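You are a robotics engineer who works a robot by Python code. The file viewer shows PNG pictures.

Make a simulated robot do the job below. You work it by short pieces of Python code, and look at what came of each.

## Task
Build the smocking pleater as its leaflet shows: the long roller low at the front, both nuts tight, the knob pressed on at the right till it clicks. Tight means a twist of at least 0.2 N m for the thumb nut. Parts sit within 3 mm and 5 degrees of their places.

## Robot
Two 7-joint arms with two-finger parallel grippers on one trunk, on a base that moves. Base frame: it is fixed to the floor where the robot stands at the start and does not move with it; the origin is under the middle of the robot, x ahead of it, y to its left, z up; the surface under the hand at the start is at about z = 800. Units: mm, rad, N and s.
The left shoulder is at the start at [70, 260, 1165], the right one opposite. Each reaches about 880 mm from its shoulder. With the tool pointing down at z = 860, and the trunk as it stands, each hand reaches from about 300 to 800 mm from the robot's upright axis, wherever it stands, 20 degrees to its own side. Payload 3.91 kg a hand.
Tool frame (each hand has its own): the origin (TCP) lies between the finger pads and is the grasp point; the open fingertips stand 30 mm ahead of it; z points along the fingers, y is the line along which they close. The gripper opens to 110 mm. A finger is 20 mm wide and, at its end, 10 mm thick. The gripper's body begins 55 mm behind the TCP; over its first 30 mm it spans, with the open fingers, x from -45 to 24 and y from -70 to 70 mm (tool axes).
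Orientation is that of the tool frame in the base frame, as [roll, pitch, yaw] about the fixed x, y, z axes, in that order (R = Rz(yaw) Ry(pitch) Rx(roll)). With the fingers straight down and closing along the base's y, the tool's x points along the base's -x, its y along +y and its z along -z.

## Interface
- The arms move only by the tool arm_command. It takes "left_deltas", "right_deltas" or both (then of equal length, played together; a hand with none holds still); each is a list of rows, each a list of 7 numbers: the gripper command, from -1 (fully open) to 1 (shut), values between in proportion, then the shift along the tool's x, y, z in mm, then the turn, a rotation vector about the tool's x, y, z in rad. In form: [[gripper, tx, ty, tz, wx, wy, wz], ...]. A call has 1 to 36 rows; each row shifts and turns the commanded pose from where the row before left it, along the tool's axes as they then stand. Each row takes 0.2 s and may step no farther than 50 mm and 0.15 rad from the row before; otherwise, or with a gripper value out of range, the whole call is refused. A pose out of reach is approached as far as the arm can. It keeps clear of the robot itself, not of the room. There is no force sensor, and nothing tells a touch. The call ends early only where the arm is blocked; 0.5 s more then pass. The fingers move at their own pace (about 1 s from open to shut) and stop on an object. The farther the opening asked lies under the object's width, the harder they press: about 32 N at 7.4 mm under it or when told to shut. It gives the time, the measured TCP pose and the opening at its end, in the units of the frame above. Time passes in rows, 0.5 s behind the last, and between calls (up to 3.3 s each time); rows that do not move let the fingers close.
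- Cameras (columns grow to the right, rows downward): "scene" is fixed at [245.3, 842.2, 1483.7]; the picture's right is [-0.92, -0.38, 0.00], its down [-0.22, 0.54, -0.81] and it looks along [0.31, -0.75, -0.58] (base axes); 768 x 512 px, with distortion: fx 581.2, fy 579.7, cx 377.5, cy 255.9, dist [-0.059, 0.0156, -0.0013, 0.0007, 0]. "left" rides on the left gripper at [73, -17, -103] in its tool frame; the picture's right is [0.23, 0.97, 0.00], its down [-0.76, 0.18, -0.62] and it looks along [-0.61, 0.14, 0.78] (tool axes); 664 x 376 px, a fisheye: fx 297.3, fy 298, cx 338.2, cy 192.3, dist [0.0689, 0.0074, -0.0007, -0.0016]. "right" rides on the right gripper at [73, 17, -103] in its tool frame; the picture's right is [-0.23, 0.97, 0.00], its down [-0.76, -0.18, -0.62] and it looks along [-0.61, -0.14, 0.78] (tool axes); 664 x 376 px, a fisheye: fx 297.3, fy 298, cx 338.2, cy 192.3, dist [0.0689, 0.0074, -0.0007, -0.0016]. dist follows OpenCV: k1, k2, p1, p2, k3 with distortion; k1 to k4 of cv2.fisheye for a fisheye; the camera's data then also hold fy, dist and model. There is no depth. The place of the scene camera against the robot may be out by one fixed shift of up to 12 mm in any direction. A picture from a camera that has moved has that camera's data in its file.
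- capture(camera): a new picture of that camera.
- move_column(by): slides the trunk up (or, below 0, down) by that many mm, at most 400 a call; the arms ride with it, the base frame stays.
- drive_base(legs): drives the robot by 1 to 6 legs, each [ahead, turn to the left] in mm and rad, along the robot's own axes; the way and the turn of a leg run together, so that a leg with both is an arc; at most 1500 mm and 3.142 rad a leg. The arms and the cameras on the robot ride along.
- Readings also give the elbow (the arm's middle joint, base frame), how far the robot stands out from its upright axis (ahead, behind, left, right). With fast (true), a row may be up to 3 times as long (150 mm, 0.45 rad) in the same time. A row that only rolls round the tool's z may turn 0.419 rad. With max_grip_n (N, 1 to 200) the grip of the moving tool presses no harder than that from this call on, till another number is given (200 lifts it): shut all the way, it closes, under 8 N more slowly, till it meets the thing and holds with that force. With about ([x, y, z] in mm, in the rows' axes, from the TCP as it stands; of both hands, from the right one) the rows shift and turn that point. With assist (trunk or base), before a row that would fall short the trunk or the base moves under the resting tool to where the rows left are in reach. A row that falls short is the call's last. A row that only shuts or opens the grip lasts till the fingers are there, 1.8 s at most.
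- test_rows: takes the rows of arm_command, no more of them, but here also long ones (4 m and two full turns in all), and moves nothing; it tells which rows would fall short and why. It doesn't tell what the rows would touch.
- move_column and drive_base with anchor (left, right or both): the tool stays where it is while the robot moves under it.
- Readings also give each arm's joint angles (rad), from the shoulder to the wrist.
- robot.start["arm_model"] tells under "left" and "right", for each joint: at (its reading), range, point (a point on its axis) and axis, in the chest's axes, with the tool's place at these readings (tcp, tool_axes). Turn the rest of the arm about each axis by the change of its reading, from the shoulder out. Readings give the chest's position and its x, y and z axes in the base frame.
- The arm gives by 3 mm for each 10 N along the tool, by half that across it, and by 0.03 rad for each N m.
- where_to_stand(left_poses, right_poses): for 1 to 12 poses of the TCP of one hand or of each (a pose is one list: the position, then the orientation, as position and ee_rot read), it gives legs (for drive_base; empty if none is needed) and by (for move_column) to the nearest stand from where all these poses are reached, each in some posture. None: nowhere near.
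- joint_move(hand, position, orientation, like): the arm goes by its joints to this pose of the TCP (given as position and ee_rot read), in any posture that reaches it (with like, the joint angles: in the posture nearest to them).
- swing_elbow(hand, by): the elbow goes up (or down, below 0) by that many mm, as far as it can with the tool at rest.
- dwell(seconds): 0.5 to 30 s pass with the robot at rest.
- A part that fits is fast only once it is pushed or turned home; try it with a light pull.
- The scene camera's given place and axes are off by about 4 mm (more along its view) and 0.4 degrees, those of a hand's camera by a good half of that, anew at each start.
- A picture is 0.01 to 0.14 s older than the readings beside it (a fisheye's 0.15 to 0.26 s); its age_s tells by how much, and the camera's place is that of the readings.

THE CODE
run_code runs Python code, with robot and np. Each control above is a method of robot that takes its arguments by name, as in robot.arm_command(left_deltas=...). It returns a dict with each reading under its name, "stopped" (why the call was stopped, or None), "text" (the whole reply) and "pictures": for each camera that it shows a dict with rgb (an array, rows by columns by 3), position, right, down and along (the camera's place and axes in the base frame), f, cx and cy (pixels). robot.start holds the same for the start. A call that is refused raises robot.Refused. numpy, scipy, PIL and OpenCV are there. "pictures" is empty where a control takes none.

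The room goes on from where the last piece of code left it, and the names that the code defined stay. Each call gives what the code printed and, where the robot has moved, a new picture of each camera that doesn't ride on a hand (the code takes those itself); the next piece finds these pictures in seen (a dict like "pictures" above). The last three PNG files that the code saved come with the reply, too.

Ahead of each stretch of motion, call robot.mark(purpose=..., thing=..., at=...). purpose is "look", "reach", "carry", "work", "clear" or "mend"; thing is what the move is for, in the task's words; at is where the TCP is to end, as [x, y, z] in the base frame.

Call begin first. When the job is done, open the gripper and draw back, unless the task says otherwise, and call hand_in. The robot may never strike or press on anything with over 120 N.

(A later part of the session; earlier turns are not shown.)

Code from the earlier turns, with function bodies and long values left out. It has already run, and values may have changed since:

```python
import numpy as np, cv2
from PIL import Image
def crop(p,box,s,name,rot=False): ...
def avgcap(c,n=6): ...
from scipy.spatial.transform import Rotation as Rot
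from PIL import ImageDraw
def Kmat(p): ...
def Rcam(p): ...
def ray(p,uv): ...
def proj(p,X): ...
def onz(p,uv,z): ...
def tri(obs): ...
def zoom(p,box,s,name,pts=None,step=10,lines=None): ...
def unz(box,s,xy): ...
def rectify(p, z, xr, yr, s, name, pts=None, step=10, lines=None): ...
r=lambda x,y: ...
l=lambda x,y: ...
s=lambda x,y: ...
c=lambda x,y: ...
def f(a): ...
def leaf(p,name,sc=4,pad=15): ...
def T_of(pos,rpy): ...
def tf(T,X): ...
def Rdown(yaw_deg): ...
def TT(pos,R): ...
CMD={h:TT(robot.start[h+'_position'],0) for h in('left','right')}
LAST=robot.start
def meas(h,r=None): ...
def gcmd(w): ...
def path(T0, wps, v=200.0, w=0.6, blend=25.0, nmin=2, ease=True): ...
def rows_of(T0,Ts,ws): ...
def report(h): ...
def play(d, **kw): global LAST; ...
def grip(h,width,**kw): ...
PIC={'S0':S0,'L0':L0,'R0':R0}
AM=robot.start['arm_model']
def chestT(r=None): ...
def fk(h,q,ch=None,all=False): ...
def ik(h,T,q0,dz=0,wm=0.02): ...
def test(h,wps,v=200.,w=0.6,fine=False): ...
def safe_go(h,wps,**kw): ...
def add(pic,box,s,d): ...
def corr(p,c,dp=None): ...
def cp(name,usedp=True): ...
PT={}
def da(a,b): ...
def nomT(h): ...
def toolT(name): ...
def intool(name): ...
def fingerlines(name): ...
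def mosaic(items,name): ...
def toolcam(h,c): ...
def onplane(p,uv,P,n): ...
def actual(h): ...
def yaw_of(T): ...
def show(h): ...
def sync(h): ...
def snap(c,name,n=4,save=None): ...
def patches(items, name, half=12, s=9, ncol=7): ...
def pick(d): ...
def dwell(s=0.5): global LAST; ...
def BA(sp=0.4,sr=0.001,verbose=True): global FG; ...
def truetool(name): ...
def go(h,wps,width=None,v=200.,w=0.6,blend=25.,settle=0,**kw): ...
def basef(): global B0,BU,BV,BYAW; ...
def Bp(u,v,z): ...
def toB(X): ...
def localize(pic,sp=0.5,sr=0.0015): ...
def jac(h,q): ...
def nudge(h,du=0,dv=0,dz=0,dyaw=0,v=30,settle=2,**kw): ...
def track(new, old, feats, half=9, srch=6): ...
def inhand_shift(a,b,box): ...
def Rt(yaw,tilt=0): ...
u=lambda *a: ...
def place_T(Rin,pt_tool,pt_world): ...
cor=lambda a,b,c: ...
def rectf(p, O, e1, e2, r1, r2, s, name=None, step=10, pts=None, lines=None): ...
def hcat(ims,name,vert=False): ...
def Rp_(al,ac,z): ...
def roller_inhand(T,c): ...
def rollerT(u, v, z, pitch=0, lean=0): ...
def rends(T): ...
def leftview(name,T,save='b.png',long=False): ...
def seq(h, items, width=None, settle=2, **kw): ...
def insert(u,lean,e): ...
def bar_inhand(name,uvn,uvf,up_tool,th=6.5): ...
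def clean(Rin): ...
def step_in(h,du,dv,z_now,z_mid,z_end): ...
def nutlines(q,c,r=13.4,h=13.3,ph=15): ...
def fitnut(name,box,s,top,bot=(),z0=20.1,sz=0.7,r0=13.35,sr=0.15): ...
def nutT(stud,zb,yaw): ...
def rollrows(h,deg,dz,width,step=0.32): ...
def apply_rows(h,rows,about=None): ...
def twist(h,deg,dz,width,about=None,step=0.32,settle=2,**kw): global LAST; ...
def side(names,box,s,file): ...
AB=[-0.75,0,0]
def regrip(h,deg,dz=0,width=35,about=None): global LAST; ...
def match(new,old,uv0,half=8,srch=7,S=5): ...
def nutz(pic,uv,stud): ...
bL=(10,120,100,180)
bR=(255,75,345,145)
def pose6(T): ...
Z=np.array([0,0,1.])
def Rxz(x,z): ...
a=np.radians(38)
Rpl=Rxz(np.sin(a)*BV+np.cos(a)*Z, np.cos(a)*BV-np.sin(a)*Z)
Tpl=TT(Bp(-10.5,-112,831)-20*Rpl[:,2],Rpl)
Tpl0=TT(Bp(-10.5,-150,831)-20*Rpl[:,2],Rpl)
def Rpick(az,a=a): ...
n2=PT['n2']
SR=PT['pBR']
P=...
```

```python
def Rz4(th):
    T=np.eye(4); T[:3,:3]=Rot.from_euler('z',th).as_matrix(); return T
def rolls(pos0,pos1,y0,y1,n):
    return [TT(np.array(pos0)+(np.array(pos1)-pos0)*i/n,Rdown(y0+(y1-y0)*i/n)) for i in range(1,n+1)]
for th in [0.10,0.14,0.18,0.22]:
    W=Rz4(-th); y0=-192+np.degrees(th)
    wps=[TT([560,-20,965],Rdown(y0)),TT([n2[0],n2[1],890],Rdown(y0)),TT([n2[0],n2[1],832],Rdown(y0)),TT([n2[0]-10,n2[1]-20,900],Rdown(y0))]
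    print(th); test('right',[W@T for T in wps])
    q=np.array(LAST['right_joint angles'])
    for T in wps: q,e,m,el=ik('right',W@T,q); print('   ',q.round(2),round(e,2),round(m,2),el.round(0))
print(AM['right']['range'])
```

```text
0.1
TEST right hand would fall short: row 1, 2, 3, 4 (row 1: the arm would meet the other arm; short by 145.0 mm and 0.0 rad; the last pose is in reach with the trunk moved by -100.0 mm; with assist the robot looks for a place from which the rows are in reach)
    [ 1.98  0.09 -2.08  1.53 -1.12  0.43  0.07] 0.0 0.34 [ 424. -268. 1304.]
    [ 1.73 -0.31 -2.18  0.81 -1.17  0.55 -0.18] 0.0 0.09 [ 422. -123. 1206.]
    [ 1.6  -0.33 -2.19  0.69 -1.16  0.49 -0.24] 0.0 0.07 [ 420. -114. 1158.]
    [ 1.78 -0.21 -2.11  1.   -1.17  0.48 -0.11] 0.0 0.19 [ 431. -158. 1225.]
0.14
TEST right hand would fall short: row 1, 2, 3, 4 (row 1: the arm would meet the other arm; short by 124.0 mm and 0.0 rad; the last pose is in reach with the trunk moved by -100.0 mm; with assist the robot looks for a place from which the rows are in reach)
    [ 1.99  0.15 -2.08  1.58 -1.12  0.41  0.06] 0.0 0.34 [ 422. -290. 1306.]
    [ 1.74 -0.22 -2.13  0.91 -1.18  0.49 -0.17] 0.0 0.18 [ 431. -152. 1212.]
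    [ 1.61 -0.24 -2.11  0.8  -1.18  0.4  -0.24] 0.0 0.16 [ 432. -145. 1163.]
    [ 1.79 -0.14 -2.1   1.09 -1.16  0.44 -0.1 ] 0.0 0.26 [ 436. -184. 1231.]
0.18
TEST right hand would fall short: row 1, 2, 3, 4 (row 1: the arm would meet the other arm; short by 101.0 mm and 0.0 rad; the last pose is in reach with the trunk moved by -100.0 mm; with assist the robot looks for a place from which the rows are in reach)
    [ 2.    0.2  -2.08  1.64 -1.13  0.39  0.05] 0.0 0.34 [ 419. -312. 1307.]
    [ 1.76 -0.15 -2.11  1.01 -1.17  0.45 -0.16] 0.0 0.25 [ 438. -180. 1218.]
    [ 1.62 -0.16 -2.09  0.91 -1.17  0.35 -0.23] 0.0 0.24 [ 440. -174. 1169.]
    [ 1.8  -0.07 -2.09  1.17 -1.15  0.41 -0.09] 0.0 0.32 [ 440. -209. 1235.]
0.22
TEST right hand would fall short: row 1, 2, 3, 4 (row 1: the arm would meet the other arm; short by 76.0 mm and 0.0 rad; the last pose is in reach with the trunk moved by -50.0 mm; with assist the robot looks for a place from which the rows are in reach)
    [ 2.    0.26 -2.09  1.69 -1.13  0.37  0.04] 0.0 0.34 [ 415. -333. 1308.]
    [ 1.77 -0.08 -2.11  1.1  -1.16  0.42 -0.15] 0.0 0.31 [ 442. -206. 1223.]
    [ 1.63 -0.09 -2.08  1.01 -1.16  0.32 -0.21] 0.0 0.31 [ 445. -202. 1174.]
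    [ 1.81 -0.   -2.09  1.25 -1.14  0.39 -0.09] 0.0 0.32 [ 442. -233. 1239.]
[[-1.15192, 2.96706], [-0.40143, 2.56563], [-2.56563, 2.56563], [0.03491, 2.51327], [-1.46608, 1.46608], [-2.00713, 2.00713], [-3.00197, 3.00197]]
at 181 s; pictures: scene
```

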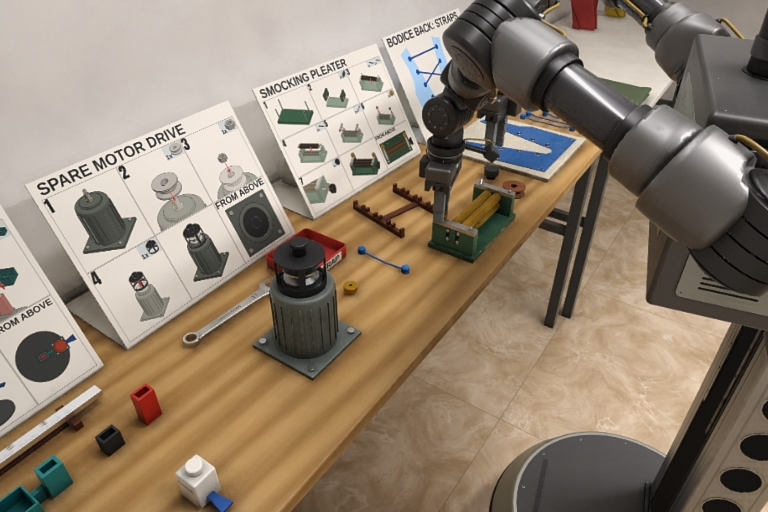

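```python
print(robot.start['left_position'],robot.start['left_joint angles'])
ps=PIC['S50']
im=Image.fromarray(ps['rgb']).resize((1536,1024)); d=ImageDraw.Draw(im)
cols=[(255,0,0),(0,255,0),(0,0,255),(255,0,255),(0,255,255)]
for c,(pos,yaw) in zip(cols,[([400,330,1000],90),([340,260,960],90),([300,300,960],90),([380,200,960],90),([450,420,1000],90)]):
    q=np.array(LAST['left_joint angles'])
    T0=CMD['left']
    for T in path(T0,[TT(pos,Rdown(yaw))],v=400,w=1.): q,e,m,el=ik('left',T,q)
    F,pts,_=fk('left',q,all=True); pts=np.r_[pts,[F[:3,3]]]; pts=tf(Rz4(0.16),pts)
    uv=proj(ps,pts)*2; d.line([tuple(x) for x in uv],fill=c,width=4)
    for X,u in zip(pts,uv):
        r=2*581*55/np.linalg.norm(X-ps['position']); d.ellipse([u[0]-r,u[1]-r,u[0]+r,u[1]+r],outline=c)
    print(pos,q.round(2),round(e,2),el.round())
im.save('a.png')
```

```text
[379.1, 76.4, 1086.1] [2.393, 0.209, -1.902, 2.173, -0.974, 0.579, -2.705]
[400, 330, 1000] [ 2.29  0.86 -2.2   2.32 -1.23  0.3  -1.78] 0.0 [ 281.  529. 1328.]
[340, 260, 960] [ 2.39  0.48 -2.57  2.51 -0.71  0.1  -1.45] 9.57 [ 324.  417. 1400.]
[300, 300, 960] [ 2.4   0.69 -2.57  2.51 -0.85  0.2  -1.6 ] 36.87 [ 296.  485. 1371.]
[380, 200, 960] [ 2.09  0.5  -2.05  2.41 -1.1   0.16 -1.31] 0.0 [ 377.  415. 1326.]
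[450, 420, 1000] [ 2.32  0.96 -2.32  2.   -1.31  0.32 -2.21] 0.0 [ 257.  555. 1311.]
at 181 s; pictures: a.png
```

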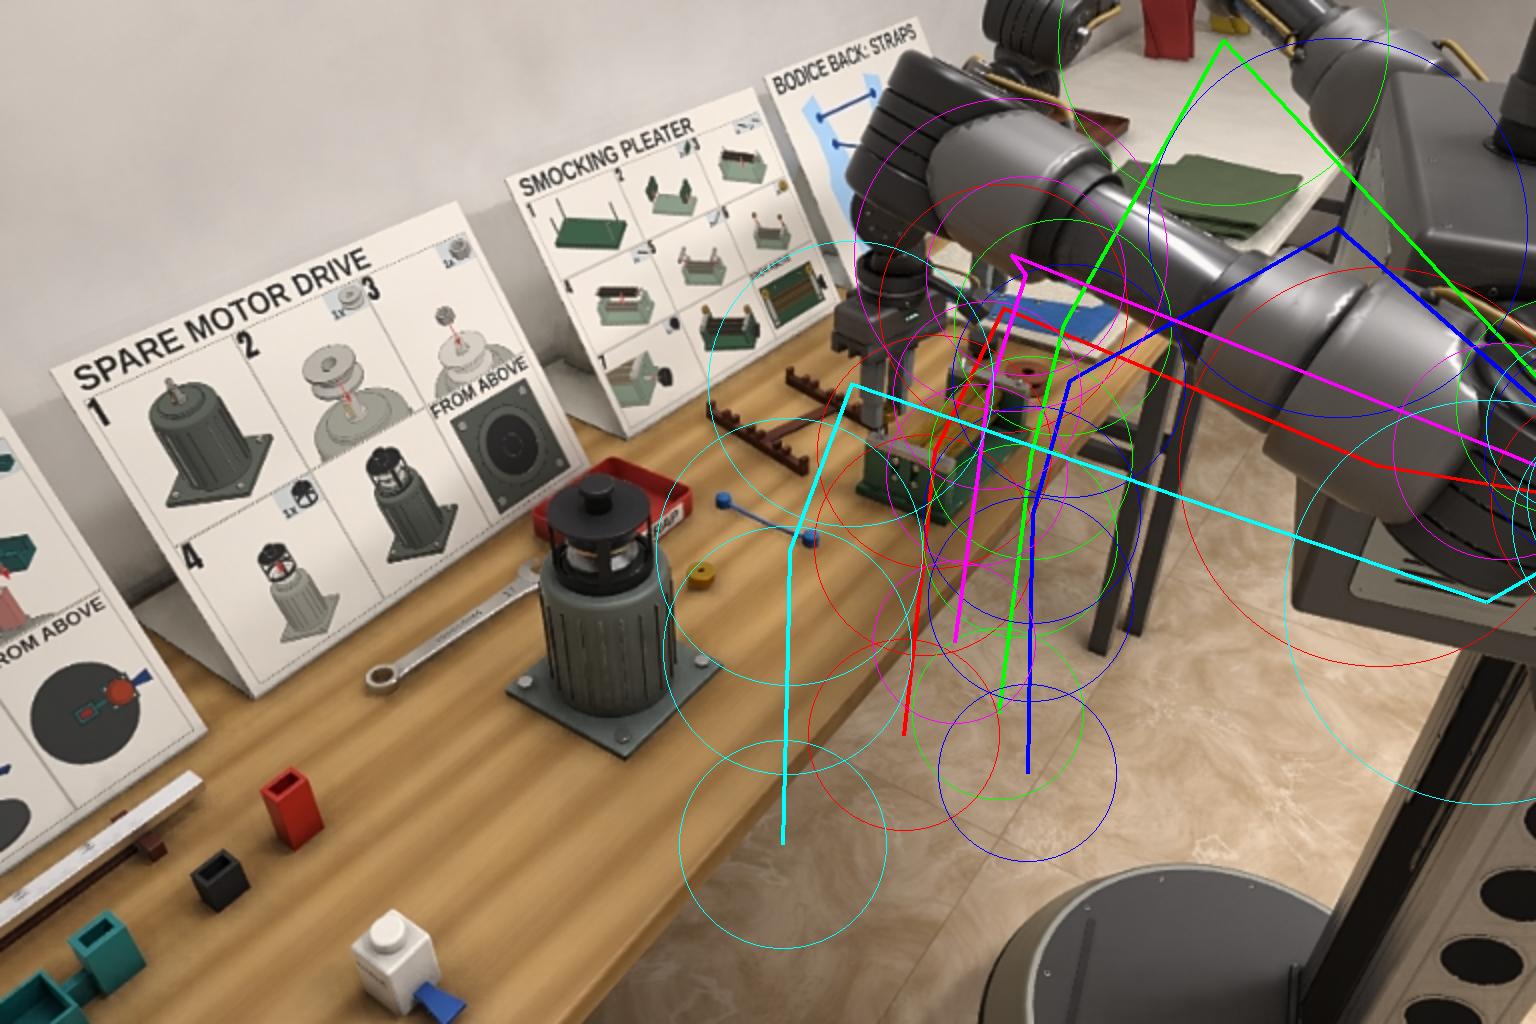

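```python
print(onz(ps,np.array([[585/2,1022/2],[1175/2,345/2]]),800))
im=Image.fromarray(ps['rgb']).resize((1536,1024)); d=ImageDraw.Draw(im)
for c,(pos,yaw) in zip(cols,[([380,480,920],110),([340,520,930],120),([300,500,950],120),([420,460,900],110),([250,520,950],120)]):
    q=np.array(LAST['left_joint angles'])
    T0=CMD['left']
    for T in path(T0,[TT([440,100,960],Rdown(50)),TT(pos,Rdown(yaw))],v=400,w=1.): q,e,m,el=ik('left',T,q)
    F,pts,_=fk('left',q,all=True); pts=np.r_[pts,[F[:3,3]]]; pts=tf(Rz4(0.16),pts)
    uv=proj(ps,pts[2:])*2; d.line([tuple(x) for x in uv],fill=c,width=4)
    for X,u in zip(pts[2:],uv):
        r=2*581*55/np.linalg.norm(X-ps['position']); d.ellipse([u[0]-r,u[1]-r,u[0]+r,u[1]+r],outline=c)
    print(pos,q.round(2),round(e,2),el.round())
im.save('a.png')
```

```text
[[ 496.44   516.149  800.   ]
 [ 255.14  -573.177  800.   ]]
[380, 480, 920] [ 2.23  1.27 -2.33  2.12 -1.37  0.09 -2.  ] 0.0 [ 190.  612. 1231.]
[340, 520, 930] [ 2.53  1.4  -2.57  2.14 -1.47  0.1  -1.95] 4.49 [ 138.  628. 1217.]
[300, 500, 950] [ 2.55  1.35 -2.57  2.32 -1.47  0.13 -1.75] 30.52 [ 148.  624. 1235.]
[420, 460, 900] [ 2.04  1.15 -2.23  2.02 -1.29  0.07 -1.98] 0.0 [ 237.  594. 1230.]
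[250, 520, 950] [ 2.48  1.33 -2.57  2.42 -1.47  0.09 -1.63] 73.08 [ 158.  621. 1235.]
at 181 s; pictures: a.png
```

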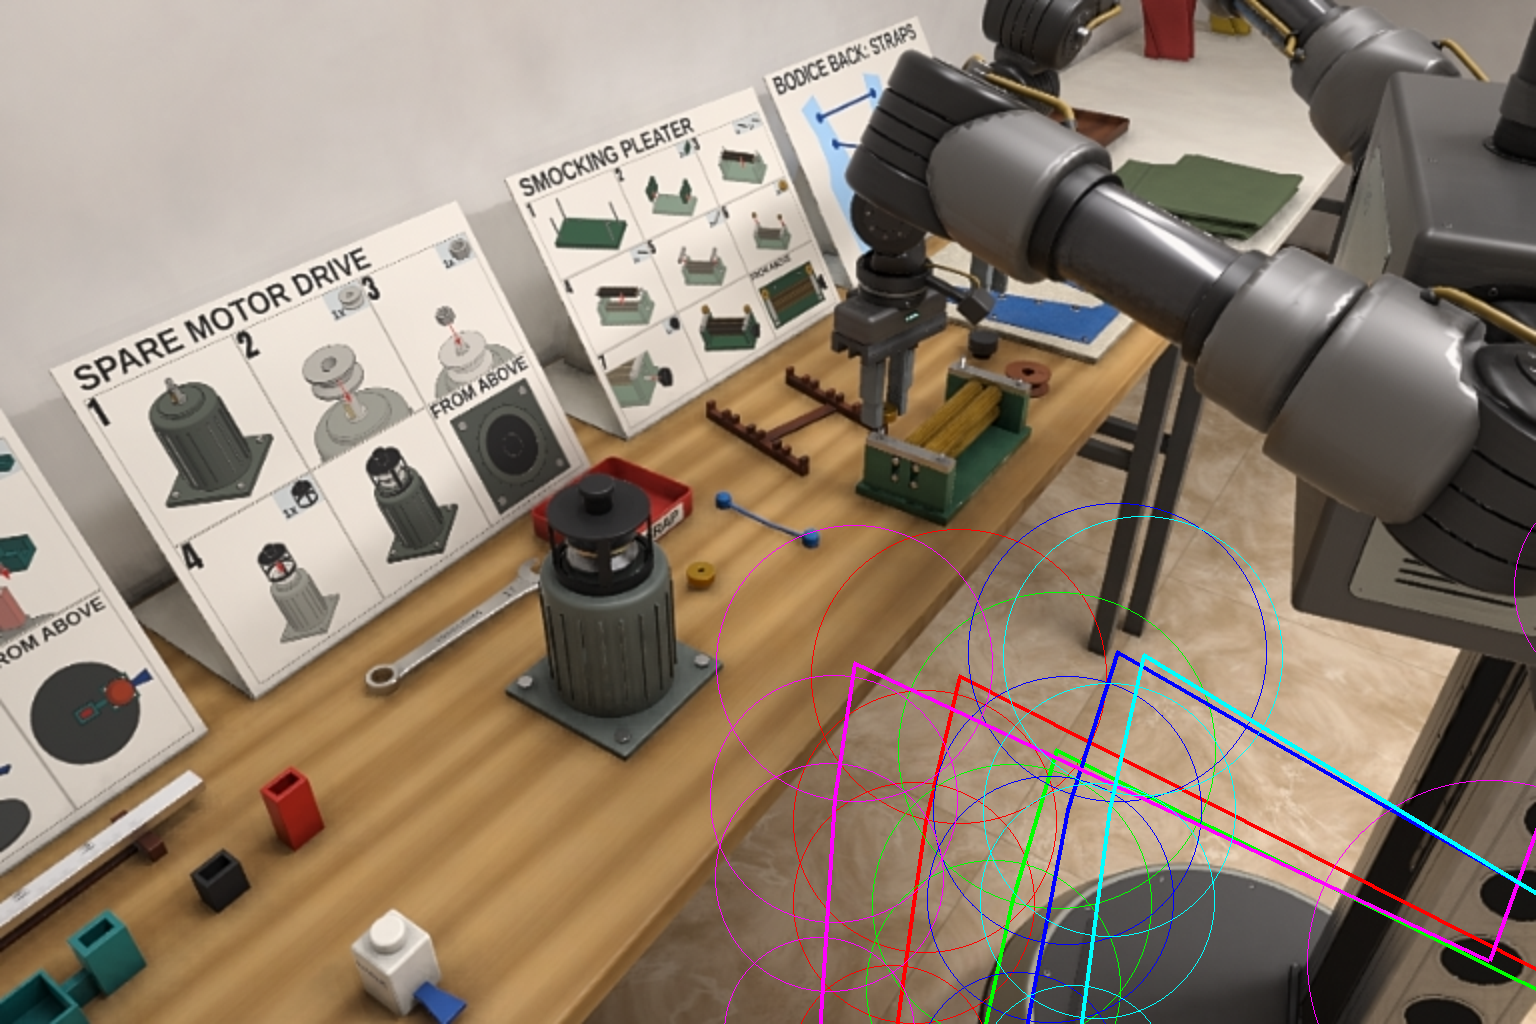

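```python
C=CMD['left'].copy()
wps=[TT(C[:3,3]+[0,0,62],C[:3,:3]),TT([440,110,965],Rdown(50)),TT([410,490,912],Rdown(110))]
r=test('left',wps)
if 'every row' in r['text']:
    robot.mark(purpose='clear',thing='left thumb nut',at=[410,490,912])
    Ts=path(C,wps,v=230,w=0.65,blend=30)
    play({'left':([C]+Ts,40)})
snap('right','R54'); zoom(PIC['R54'],(60,110,180,220),7,'b.png')
```

```text
TEST every row is in reach
left t 186.0 pos [412.8 489.8 914. ] err [ 2.8 -0.2  2. ] rot [-0.002  0.001 -0.006] w 40.7 q [2.155, 1.203, -2.307, 1.988, -1.321, 0.108, -2.075] stop None
at 186 s; pictures: scene, b.png
```

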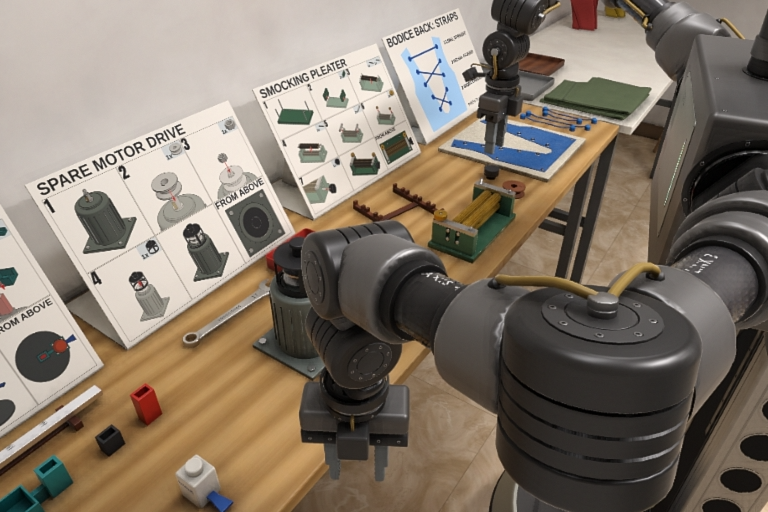

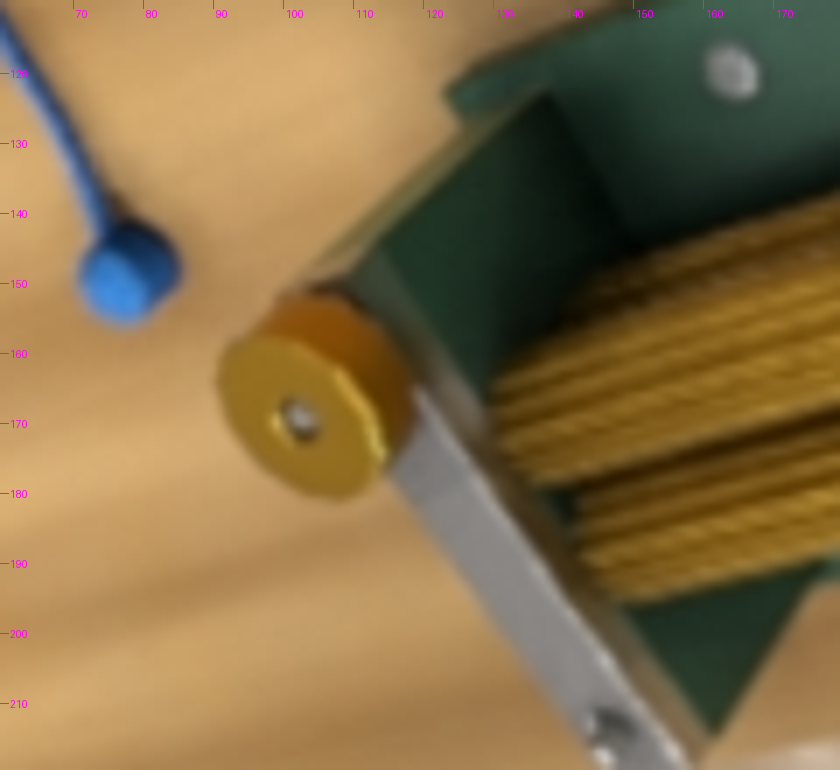

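```python
for th in [0.0,0.10,0.14,0.18]:
    W=Rz4(-th); y0=-192+np.degrees(th)
    wps=[TT([560,-20,965],Rdown(y0)),TT([n2[0],n2[1],890],Rdown(y0)),TT([n2[0],n2[1],832],Rdown(y0)),TT([n2[0]-10,n2[1]-20,900],Rdown(y0)),TT([530,-100,940],Rdown(y0+85)),TT([SR[0],SR[1],920],Rdown(y0+165))]
    wps+=rolls([SR[0],SR[1],905],[SR[0],SR[1],900],y0+165,y0-165,3)
    print(th); test('right',[W@T for T in wps])
```

```text
0.0
TEST right hand would fall short: row 2, 3, 4 (row 2: joint 2 at its end (1 is at the shoulder); short by 25.0 mm and 0.0 rad; another posture of the arm reaches the last pose; with assist the robot looks for a place from which the rows are in reach)
0.1
TEST every row is in reach
0.14
TEST every row is in reach
0.18
TEST every row is in reach
at 186 s; pictures: scene
```

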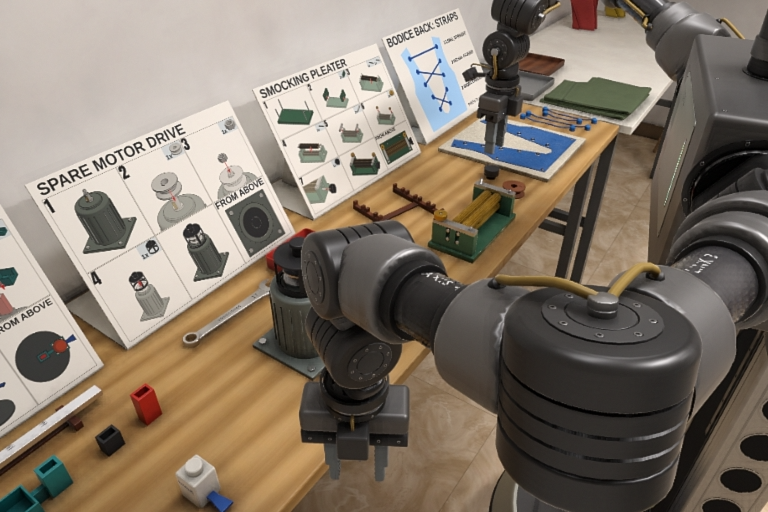

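```python
def knob_chain(a_deg,az,W,y_end=-340):
    a=np.radians(a_deg)
    Rpl=Rxz(np.sin(a)*BV+np.cos(a)*Z, np.cos(a)*BV-np.sin(a)*Z)
    Rp=Rpick(az,a); K=np.array([466.5,-442.8,816.5])
    Tp=TT(K-24*Rp[:,2],Rp); Th=TT(K-70*Rp[:,2],Rp)
    Tup=TT(Tp[:3,3]+[0,0,45],Rp)
    Tpl=TT(Bp(-10.5,-112,831)-24*Rpl[:,2],Rpl); Tpl0=TT(Bp(-10.5,-150,831)-24*Rpl[:,2],Rpl)
    mid=TT((Tup[:3,3]+Tpl0[:3,3])/2+[0,0,25],Rp@Rot.from_euler('z',-90,degrees=True).as_matrix())
    wps=[TT([SR[0],SR[1],960],Rdown(-270)),TT([SR[0],SR[1],960],Rdown(y_end)),Th,Tp,Tup,mid,Tpl0,Tpl]
    test('right',[W@T for T in wps])
    q=np.array(LAST['right_joint angles'])
    for T in wps: q,e,m,el=ik('right',W@T,q); print('   ',q.round(2),round(e,2),round(m,2),el.round(0))
for a_deg,az in [(40,257.6),(45,257.6),(40,230)]:
    print(a_deg,az); knob_chain(a_deg,az,Rz4(-0.14))
```

```text
40 257.6
TEST every row is in reach
    [ 2.16  0.88 -2.19  2.26 -1.23  0.19  1.44] 0.0 0.24 [ 297. -537. 1296.]
    [ 2.16  0.88 -2.19  2.26 -1.23  0.19  2.66] 0.0 0.23 [ 297. -537. 1296.]
    [ 1.2   1.58 -1.5   1.62 -0.96  0.62  0.5 ] 0.0 0.51 [  95. -640. 1158.]
    [ 0.95  1.53 -1.36  1.66 -0.82  0.56  0.56] 0.0 0.65 [ 111. -639. 1145.]
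    [ 0.93  1.58 -1.19  1.71 -0.94  0.57  0.59] 0.0 0.53 [  99. -640. 1159.]
    [ 0.8   1.65 -1.12  1.99 -0.78  0.45 -0.78] 0.0 0.53 [  79. -641. 1176.]
    [ 0.14  1.65 -0.83  2.08 -0.32  0.41 -2.35] 0.0 0.44 [  90. -641. 1176.]
    [ 0.24  1.56 -0.82  2.13 -0.43  0.3  -2.3 ] 0.0 0.38 [  97. -640. 1144.]
45 257.6
TEST every row is in reach
    [ 2.16  0.88 -2.19  2.26 -1.23  0.19  1.44] 0.0 0.24 [ 297. -537. 1296.]
    [ 2.16  0.88 -2.19  2.26 -1.23  0.19  2.66] 0.0 0.23 [ 297. -537. 1296.]
    [ 1.15  1.58 -1.51  1.57 -0.88  0.73  0.47] 0.0 0.59 [  95. -640. 1157.]
    [ 0.89  1.53 -1.35  1.62 -0.74  0.66  0.55] 0.0 0.73 [ 109. -639. 1143.]
    [ 0.86  1.58 -1.19  1.68 -0.85  0.67  0.58] 0.0 0.62 [  96. -640. 1159.]
    [ 0.77  1.66 -1.16  1.96 -0.67  0.53 -0.8 ] 0.0 0.56 [  75. -641. 1179.]
    [ 0.45  1.63 -1.03  2.12 -0.47  0.32 -2.33] 0.0 0.4 [  87. -641. 1169.]
    [ 0.52  1.55 -1.02  2.17 -0.55  0.21 -2.26] 0.0 0.34 [ 102. -639. 1142.]
40 230
TEST every row is in reach
    [ 2.16  0.88 -2.19  2.26 -1.23  0.19  1.44] 0.0 0.24 [ 297. -537. 1296.]
    [ 2.16  0.88 -2.19  2.26 -1.23  0.19  2.66] 0.0 0.23 [ 297. -537. 1296.]
    [ 1.08  1.78 -1.57  1.96 -0.49  0.29  1.06] 0.0 0.55 [  27. -638. 1189.]
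    [ 0.77  1.68 -1.38  1.93 -0.36  0.22  1.09] 0.0 0.58 [  67. -641. 1178.]
    [ 0.75  1.75 -1.25  1.99 -0.45  0.25  1.14] 0.0 0.52 [  51. -639. 1201.]
    [ 0.74  1.78 -1.25  2.21 -0.41  0.08 -0.35] 0.0 0.31 [  45. -638. 1208.]
    [-0.13  1.68 -0.61  2.08 -0.25  0.41 -2.34] 0.0 0.44 [  99. -640. 1186.]
    [ 0.05  1.55 -0.62  2.13 -0.43  0.29 -2.3 ] 0.0 0.38 [  97. -640. 1143.]
at 186 s; pictures: scene
```

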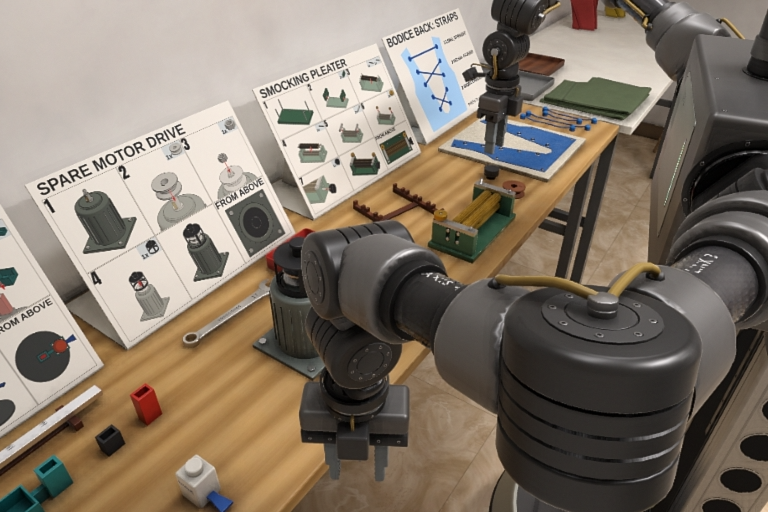

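```python
robot.mark(purpose='reach',thing='right thumb nut',at=[float(n2[0]),float(n2[1]),834])
before=dict(LAST)
LAST=robot.drive_base(legs=[[0,0.14]])
print(LAST['text'])
print([k for k in LAST.keys()])
snap('right','R55',save='a.png')
print(before['robot x, y, heading'])
show('right')
```

```text
time_s: 187.4
left_position: [338.1, 544.1, 914.6]
left_ee_rot: [-3.14, -0.001, -1.079]
left_gripper_width: 40.7
left_joint angles: [2.155, 1.203, -2.306, 1.988, -1.323, 0.108, -2.066]
left_elbow: [126.3, 627.8, 1236.0]
right_position: [485.4, -252.9, 965.8]
right_ee_rot: [3.138, 0.0, -0.076]
right_gripper_width: 36.1
right_joint angles: [2.096, 0.803, -2.107, 2.147, -1.26, 0.22, -0.07]
right_elbow: [391.8, -462.7, 1295.0]
trunk travel left (down, up): [-676.0, 264.0]
robot x, y, heading: [-2.7, 2.4, 0.136]
stands out: [541.0, 284.0, 685.0, 590.0]
chest position: [0.6, 1.8, 1167.1]
chest axes: [[0.9899, 0.1417, -0.0001], [-0.1417, 0.9899, -0.001], [-0.0001, 0.001, 1.0]]
['stopped', 'text', 'time_s', 'left_position', 'left_ee_rot', 'left_gripper_width', 'left_joint angles', 'left_elbow', 'right_position', 'right_ee_rot', 'right_gripper_width', 'right_joint angles', 'right_elbow', 'trunk travel left (down, up)', 'robot x, y, heading', 'stands out', 'chest position', 'chest axes', 'pictures']
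[-0.5, 0.3, 0.002]
right actual [ 486.74 -252.28  964.86] yaw 175.58 err [41.74 67.72 -0.14] [ -2.3   1.1 139. ]
at 187 s; pictures: scene, a.png
```

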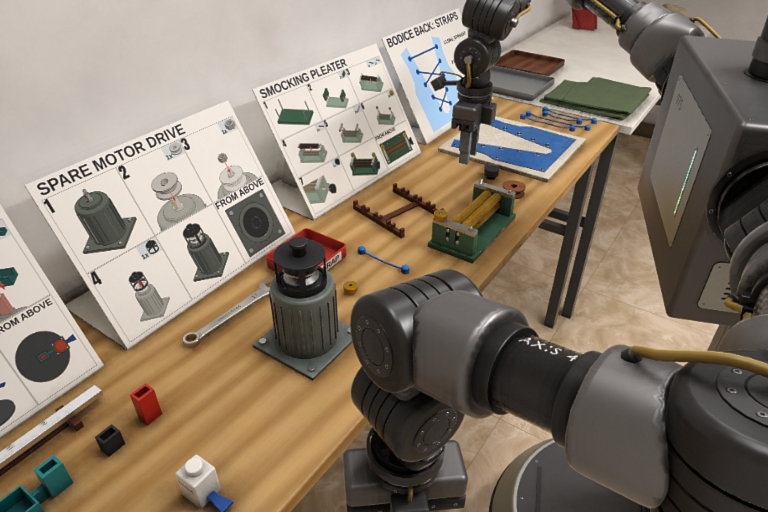

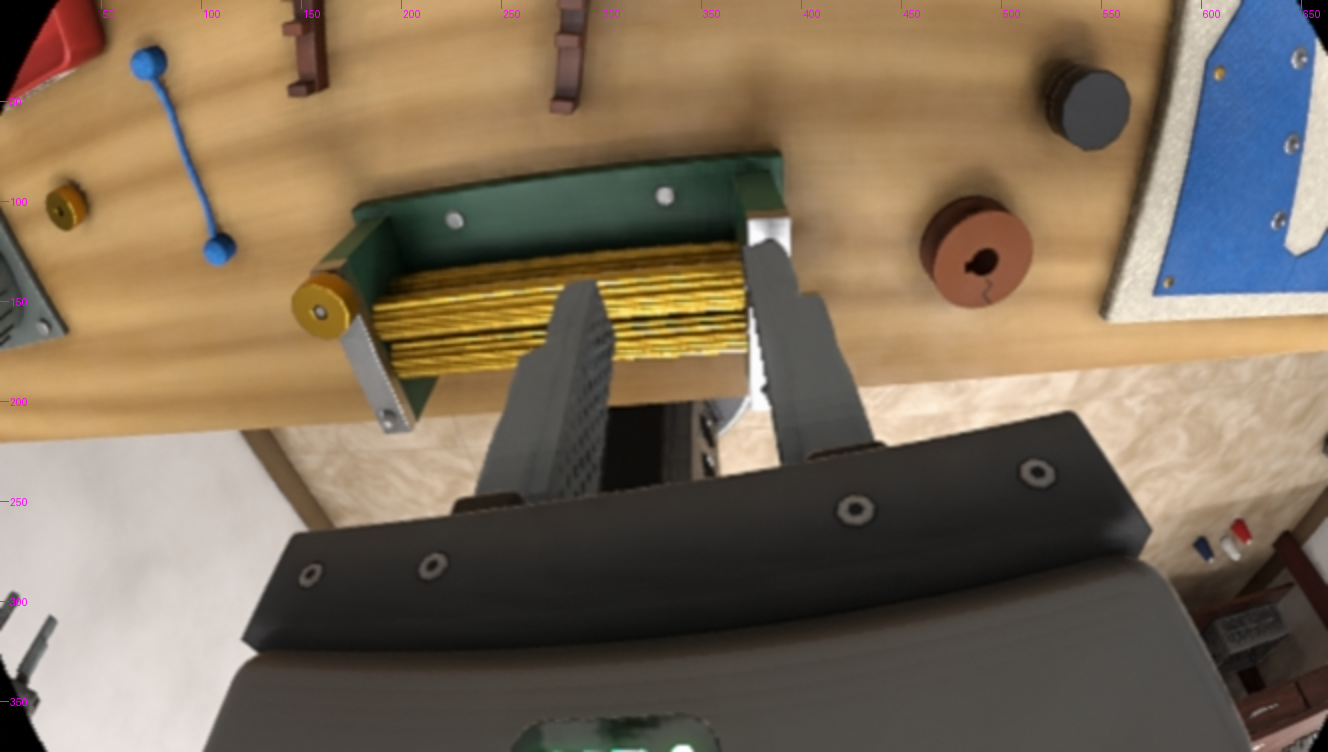

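```python
W=Rz4(0.1412); W[:3,3]=[0.2,1.3,0]
for h in ['left','right']: CMD[h]=W@CMD[h]
print(CMD['right'][:3,3],yaw_of(CMD['right']),CMD['left'][:3,3])
robot.mark(purpose='reach',thing='right thumb nut',at=[float(n2[0]),float(n2[1]),834])
safe_go('right',[TT([570,0,948],Rdown(-170)),TT([n2[0],n2[1],872],Rdown(-163))],width=38,v=220,settle=2,blend=40)
snap('right','R56',save='a.png'); show('right')
uv=proj(cp('R56'),n2)[0]; print(uv)
bx=(int(uv[0])-35,int(uv[1])-38,int(uv[0])+35,int(uv[1])+32); print(bx)
zoom(PIC['R56'],bx,12,'b.png',pts=[uv])
```

```text
[ 485.805 -252.89   965.   ] 175.70384705671052 [337.161 544.123 912.   ]
TEST every row is in reach
right t 190.0 pos [605.   91.9 871.6] err [ 2.3 -0.1 -0.4] rot [-0.001 -0.    -0.007] w 38.0 q [1.73, -0.229, -2.203, 0.925, -1.1, 0.513, -0.492] stop None
right actual [604.09  93.84 872.  ] yaw -163.37 err [ 1.4   1.84 -0.  ] [-0.5 -0.1 -6.4]
[340.775 124.659]
(305, 86, 375, 156)
at 190 s; pictures: scene, a.png, b.png
```

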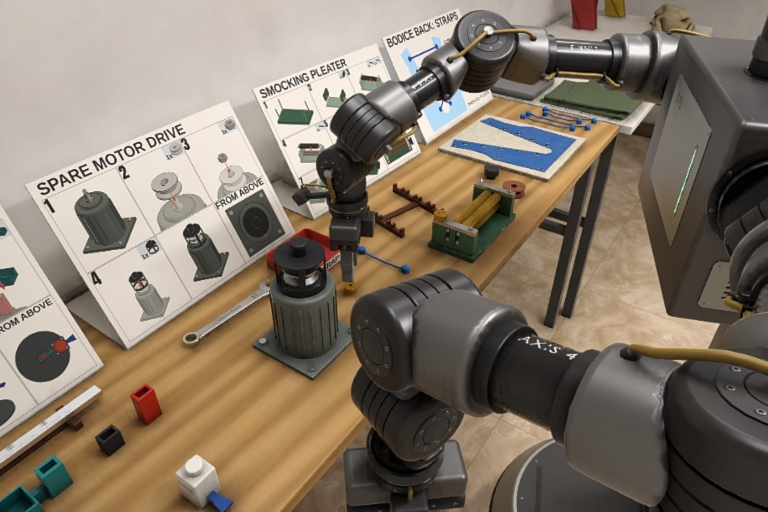

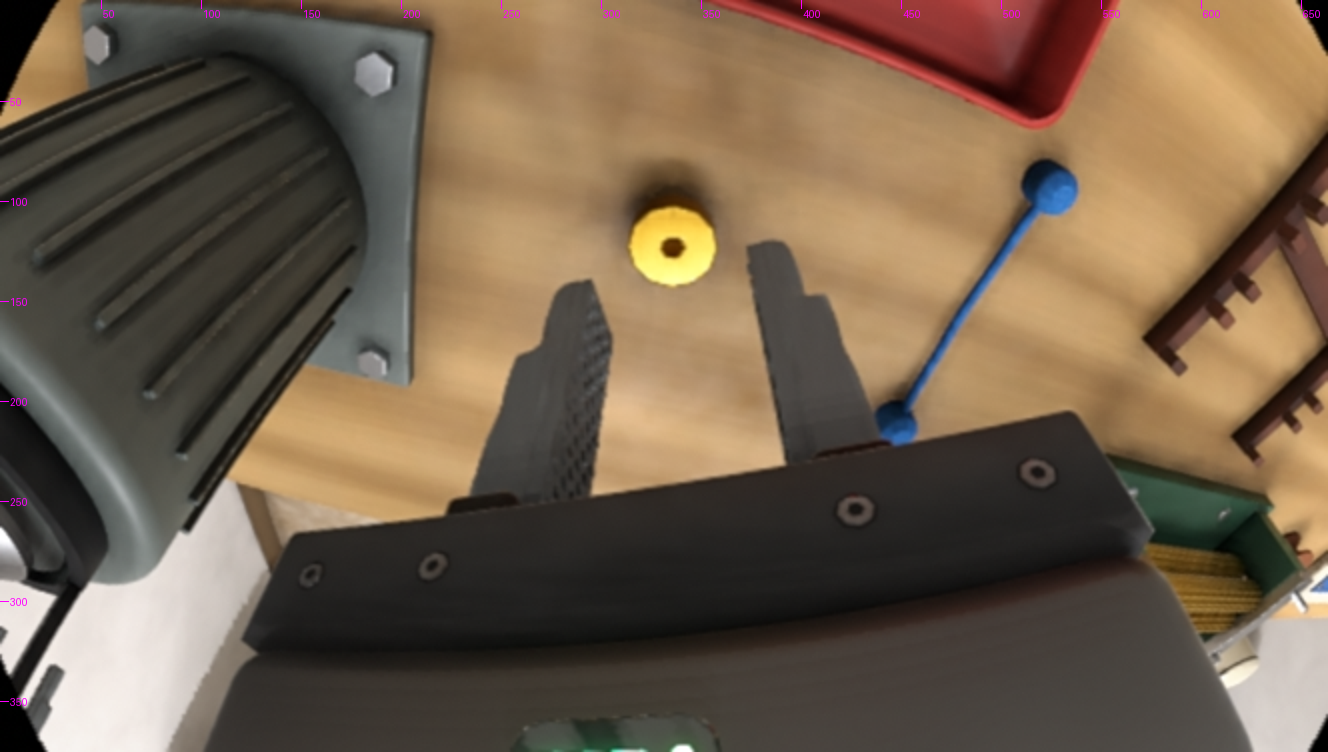

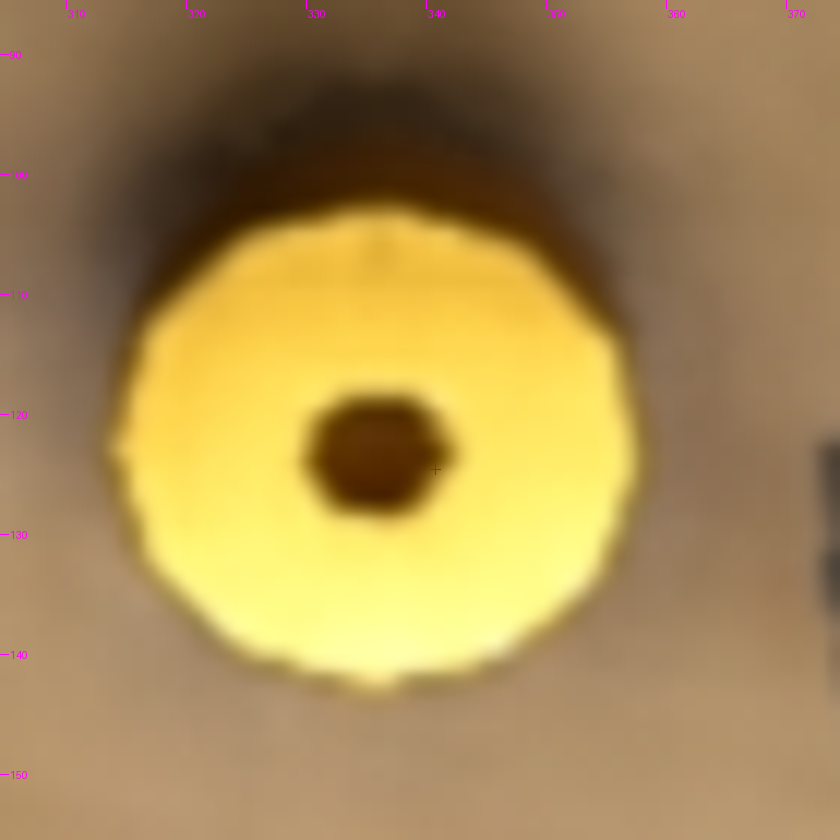

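```python
top=[(383,202),(524,243),(615,338),(639,460),(600,578),(505,655),(378,690),(238,652),(147,560),(111,447),(146,326),(245,233)]
x=fitnut('R56',bx,12,top,z0=58.9,sz=1.0,r0=13.25)
Tt=toolT('R56'); Xn=tf(Tt,np.array([x[:3]]))[0]; print(Xn,n2)
patches([('R56','m1'),('R56','m2'),('R56','m3')],'a.png',half=20,s=8)
```

```text
nut top [-0.366 -1.255 59.044] r 13.21 phase 14.8 h 13.3 cost 4.4
[603.388  94.908 812.954] [602.694  91.997 813.155]
at 190 s; pictures: a.png
```

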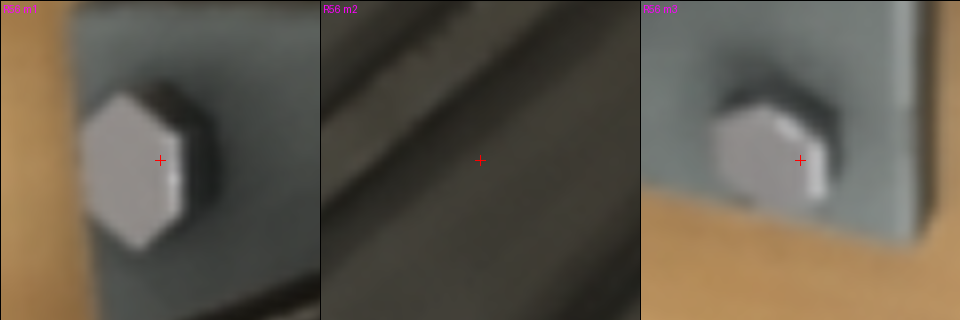

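```python
C=CMD['right'].copy()
T=TT(C[:3,3]+C[:3,:3]@np.array([-0.4,-1.2,0])+[0,0,833.2-872],C[:3,:3])
safe_go('right',[T],v=70,settle=1)
grip('right',0)
snap('right','R57',save='a.png'); show('right')
bx=(298,112,378,192); zoom(PIC['R57'],bx,11,'b.png')
```

```text
TEST every row is in reach
right t 191.4 pos [602.7  91.6 832.1] err [ 0.7 -1.4 -1.1] rot [ 0.    -0.002 -0.007] w 38.0 q [1.655, -0.239, -2.229, 0.887, -1.061, 0.475, -0.496] stop None
right t 192.1 pos [603.3  91.2 833.8] err [ 1.3 -1.8  0.6] rot [-0.002 -0.001  0.001] w 25.7 q [1.656, -0.239, -2.231, 0.888, -1.061, 0.475, -0.501] stop None
right actual [603.37  91.96 833.08] yaw -162.85 err [ 1.41 -1.07 -0.12] [-0.5 -0.3  2.7]
at 192 s; pictures: scene, a.png, b.png
```

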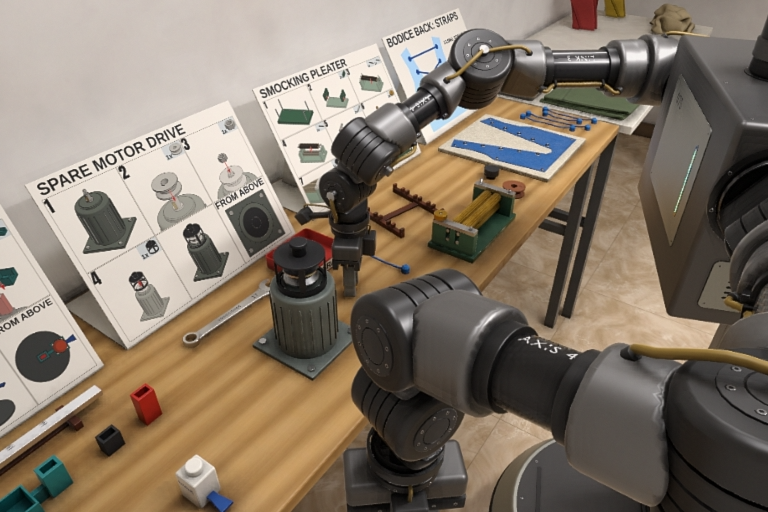

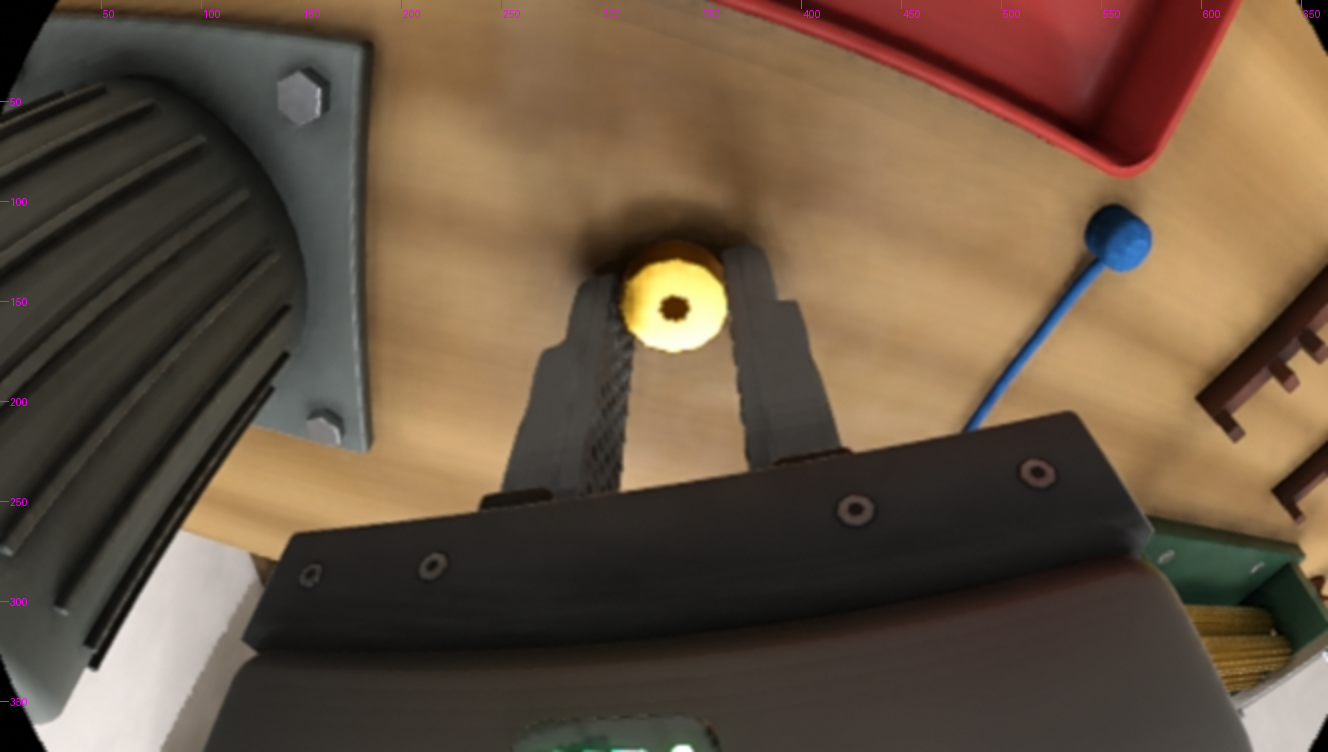

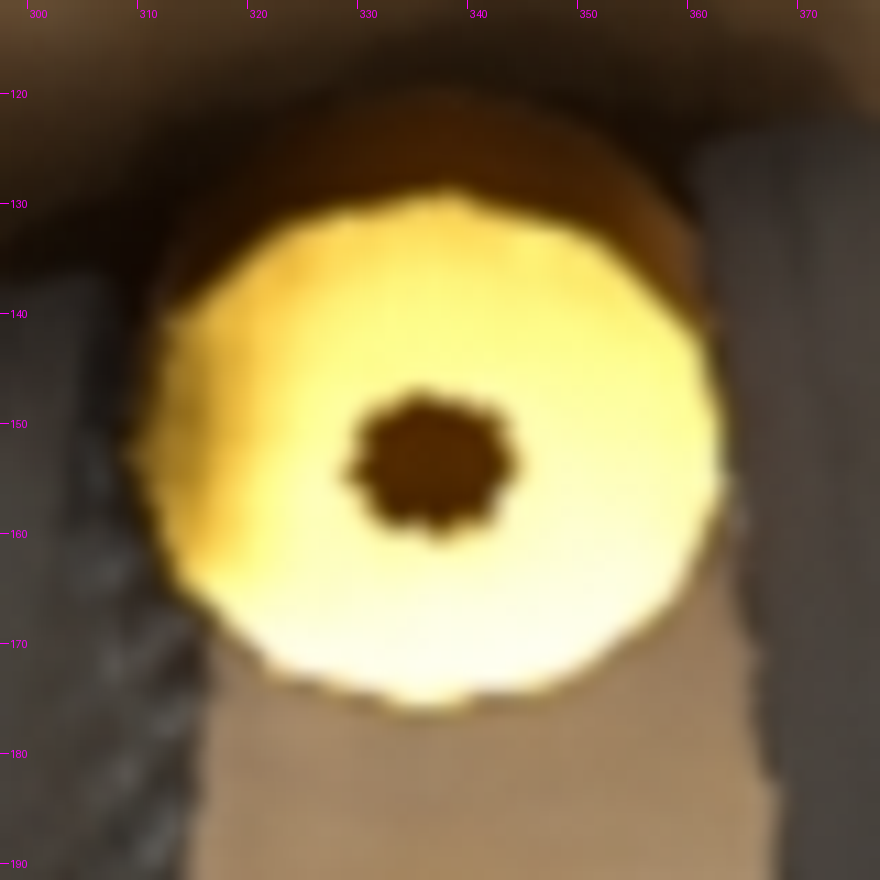

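```python
top=[(447,188),(600,237),(700,338),(730,487),(676,598),(560,688),(425,714),(268,672),(176,585),(131,455),(170,318),(285,228)]
x=fitnut('R57',bx,11,top,z0=20.1,sz=0.5,r0=13.25)
nb=np.array([x[0],x[1],x[2]+13.2]); print(nb)
C=CMD['right'].copy()
wps=[TT(C[:3,3]+[-3,-8,50],C[:3,:3]),TT([570,-10,925],Rdown(-140)),TT([495,-190,942],Rdown(-72)),nutT(SR,893,-30),nutT(SR,886,-25)]
r=test('right',wps+rolls([SR[0],SR[1],905],[SR[0],SR[1],900],-25,-355,3))
if 'every row' in r['text']:
    robot.mark(purpose='carry',thing='right thumb nut',at=[float(SR[0]),float(SR[1]),904])
    go('right',wps,v=190,w=0.7,blend=30,settle=2)
    snap('right','R58',save='a.png'); show('right')
    print(inhand_shift('R57','R58',(305,120,370,180)))
    patches([('R58',k) for k in ['sL','sR','pFR','bBR','pul','knob','pBL']],'b.png',half=14,s=8,ncol=7)
```

```text
nut top [ 1.701 -0.093 20.161] r 13.2 phase 15.9 h 13.3 cost 11.0
[ 1.701 -0.093 33.361]
TEST every row is in reach
right t 196.8 pos [ 461.3 -283.8  918.3] err [ 1.9 -1.2 -1.1] rot [-0.005 -0.003 -0.003] w 25.7 q [2.056, 0.883, -2.208, 2.231, -1.199, 0.086, -2.866] stop None
right actual [ 461.58 -283.52  918.49] yaw -25.24 err [ 2.19 -0.93 -0.87] [-5.9 -2.  -4.3]
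in-hand shift px [ 0.75 10.  ] 0.13
[ 0.75 10.  ]
at 197 s; pictures: scene, a.png, b.png
```

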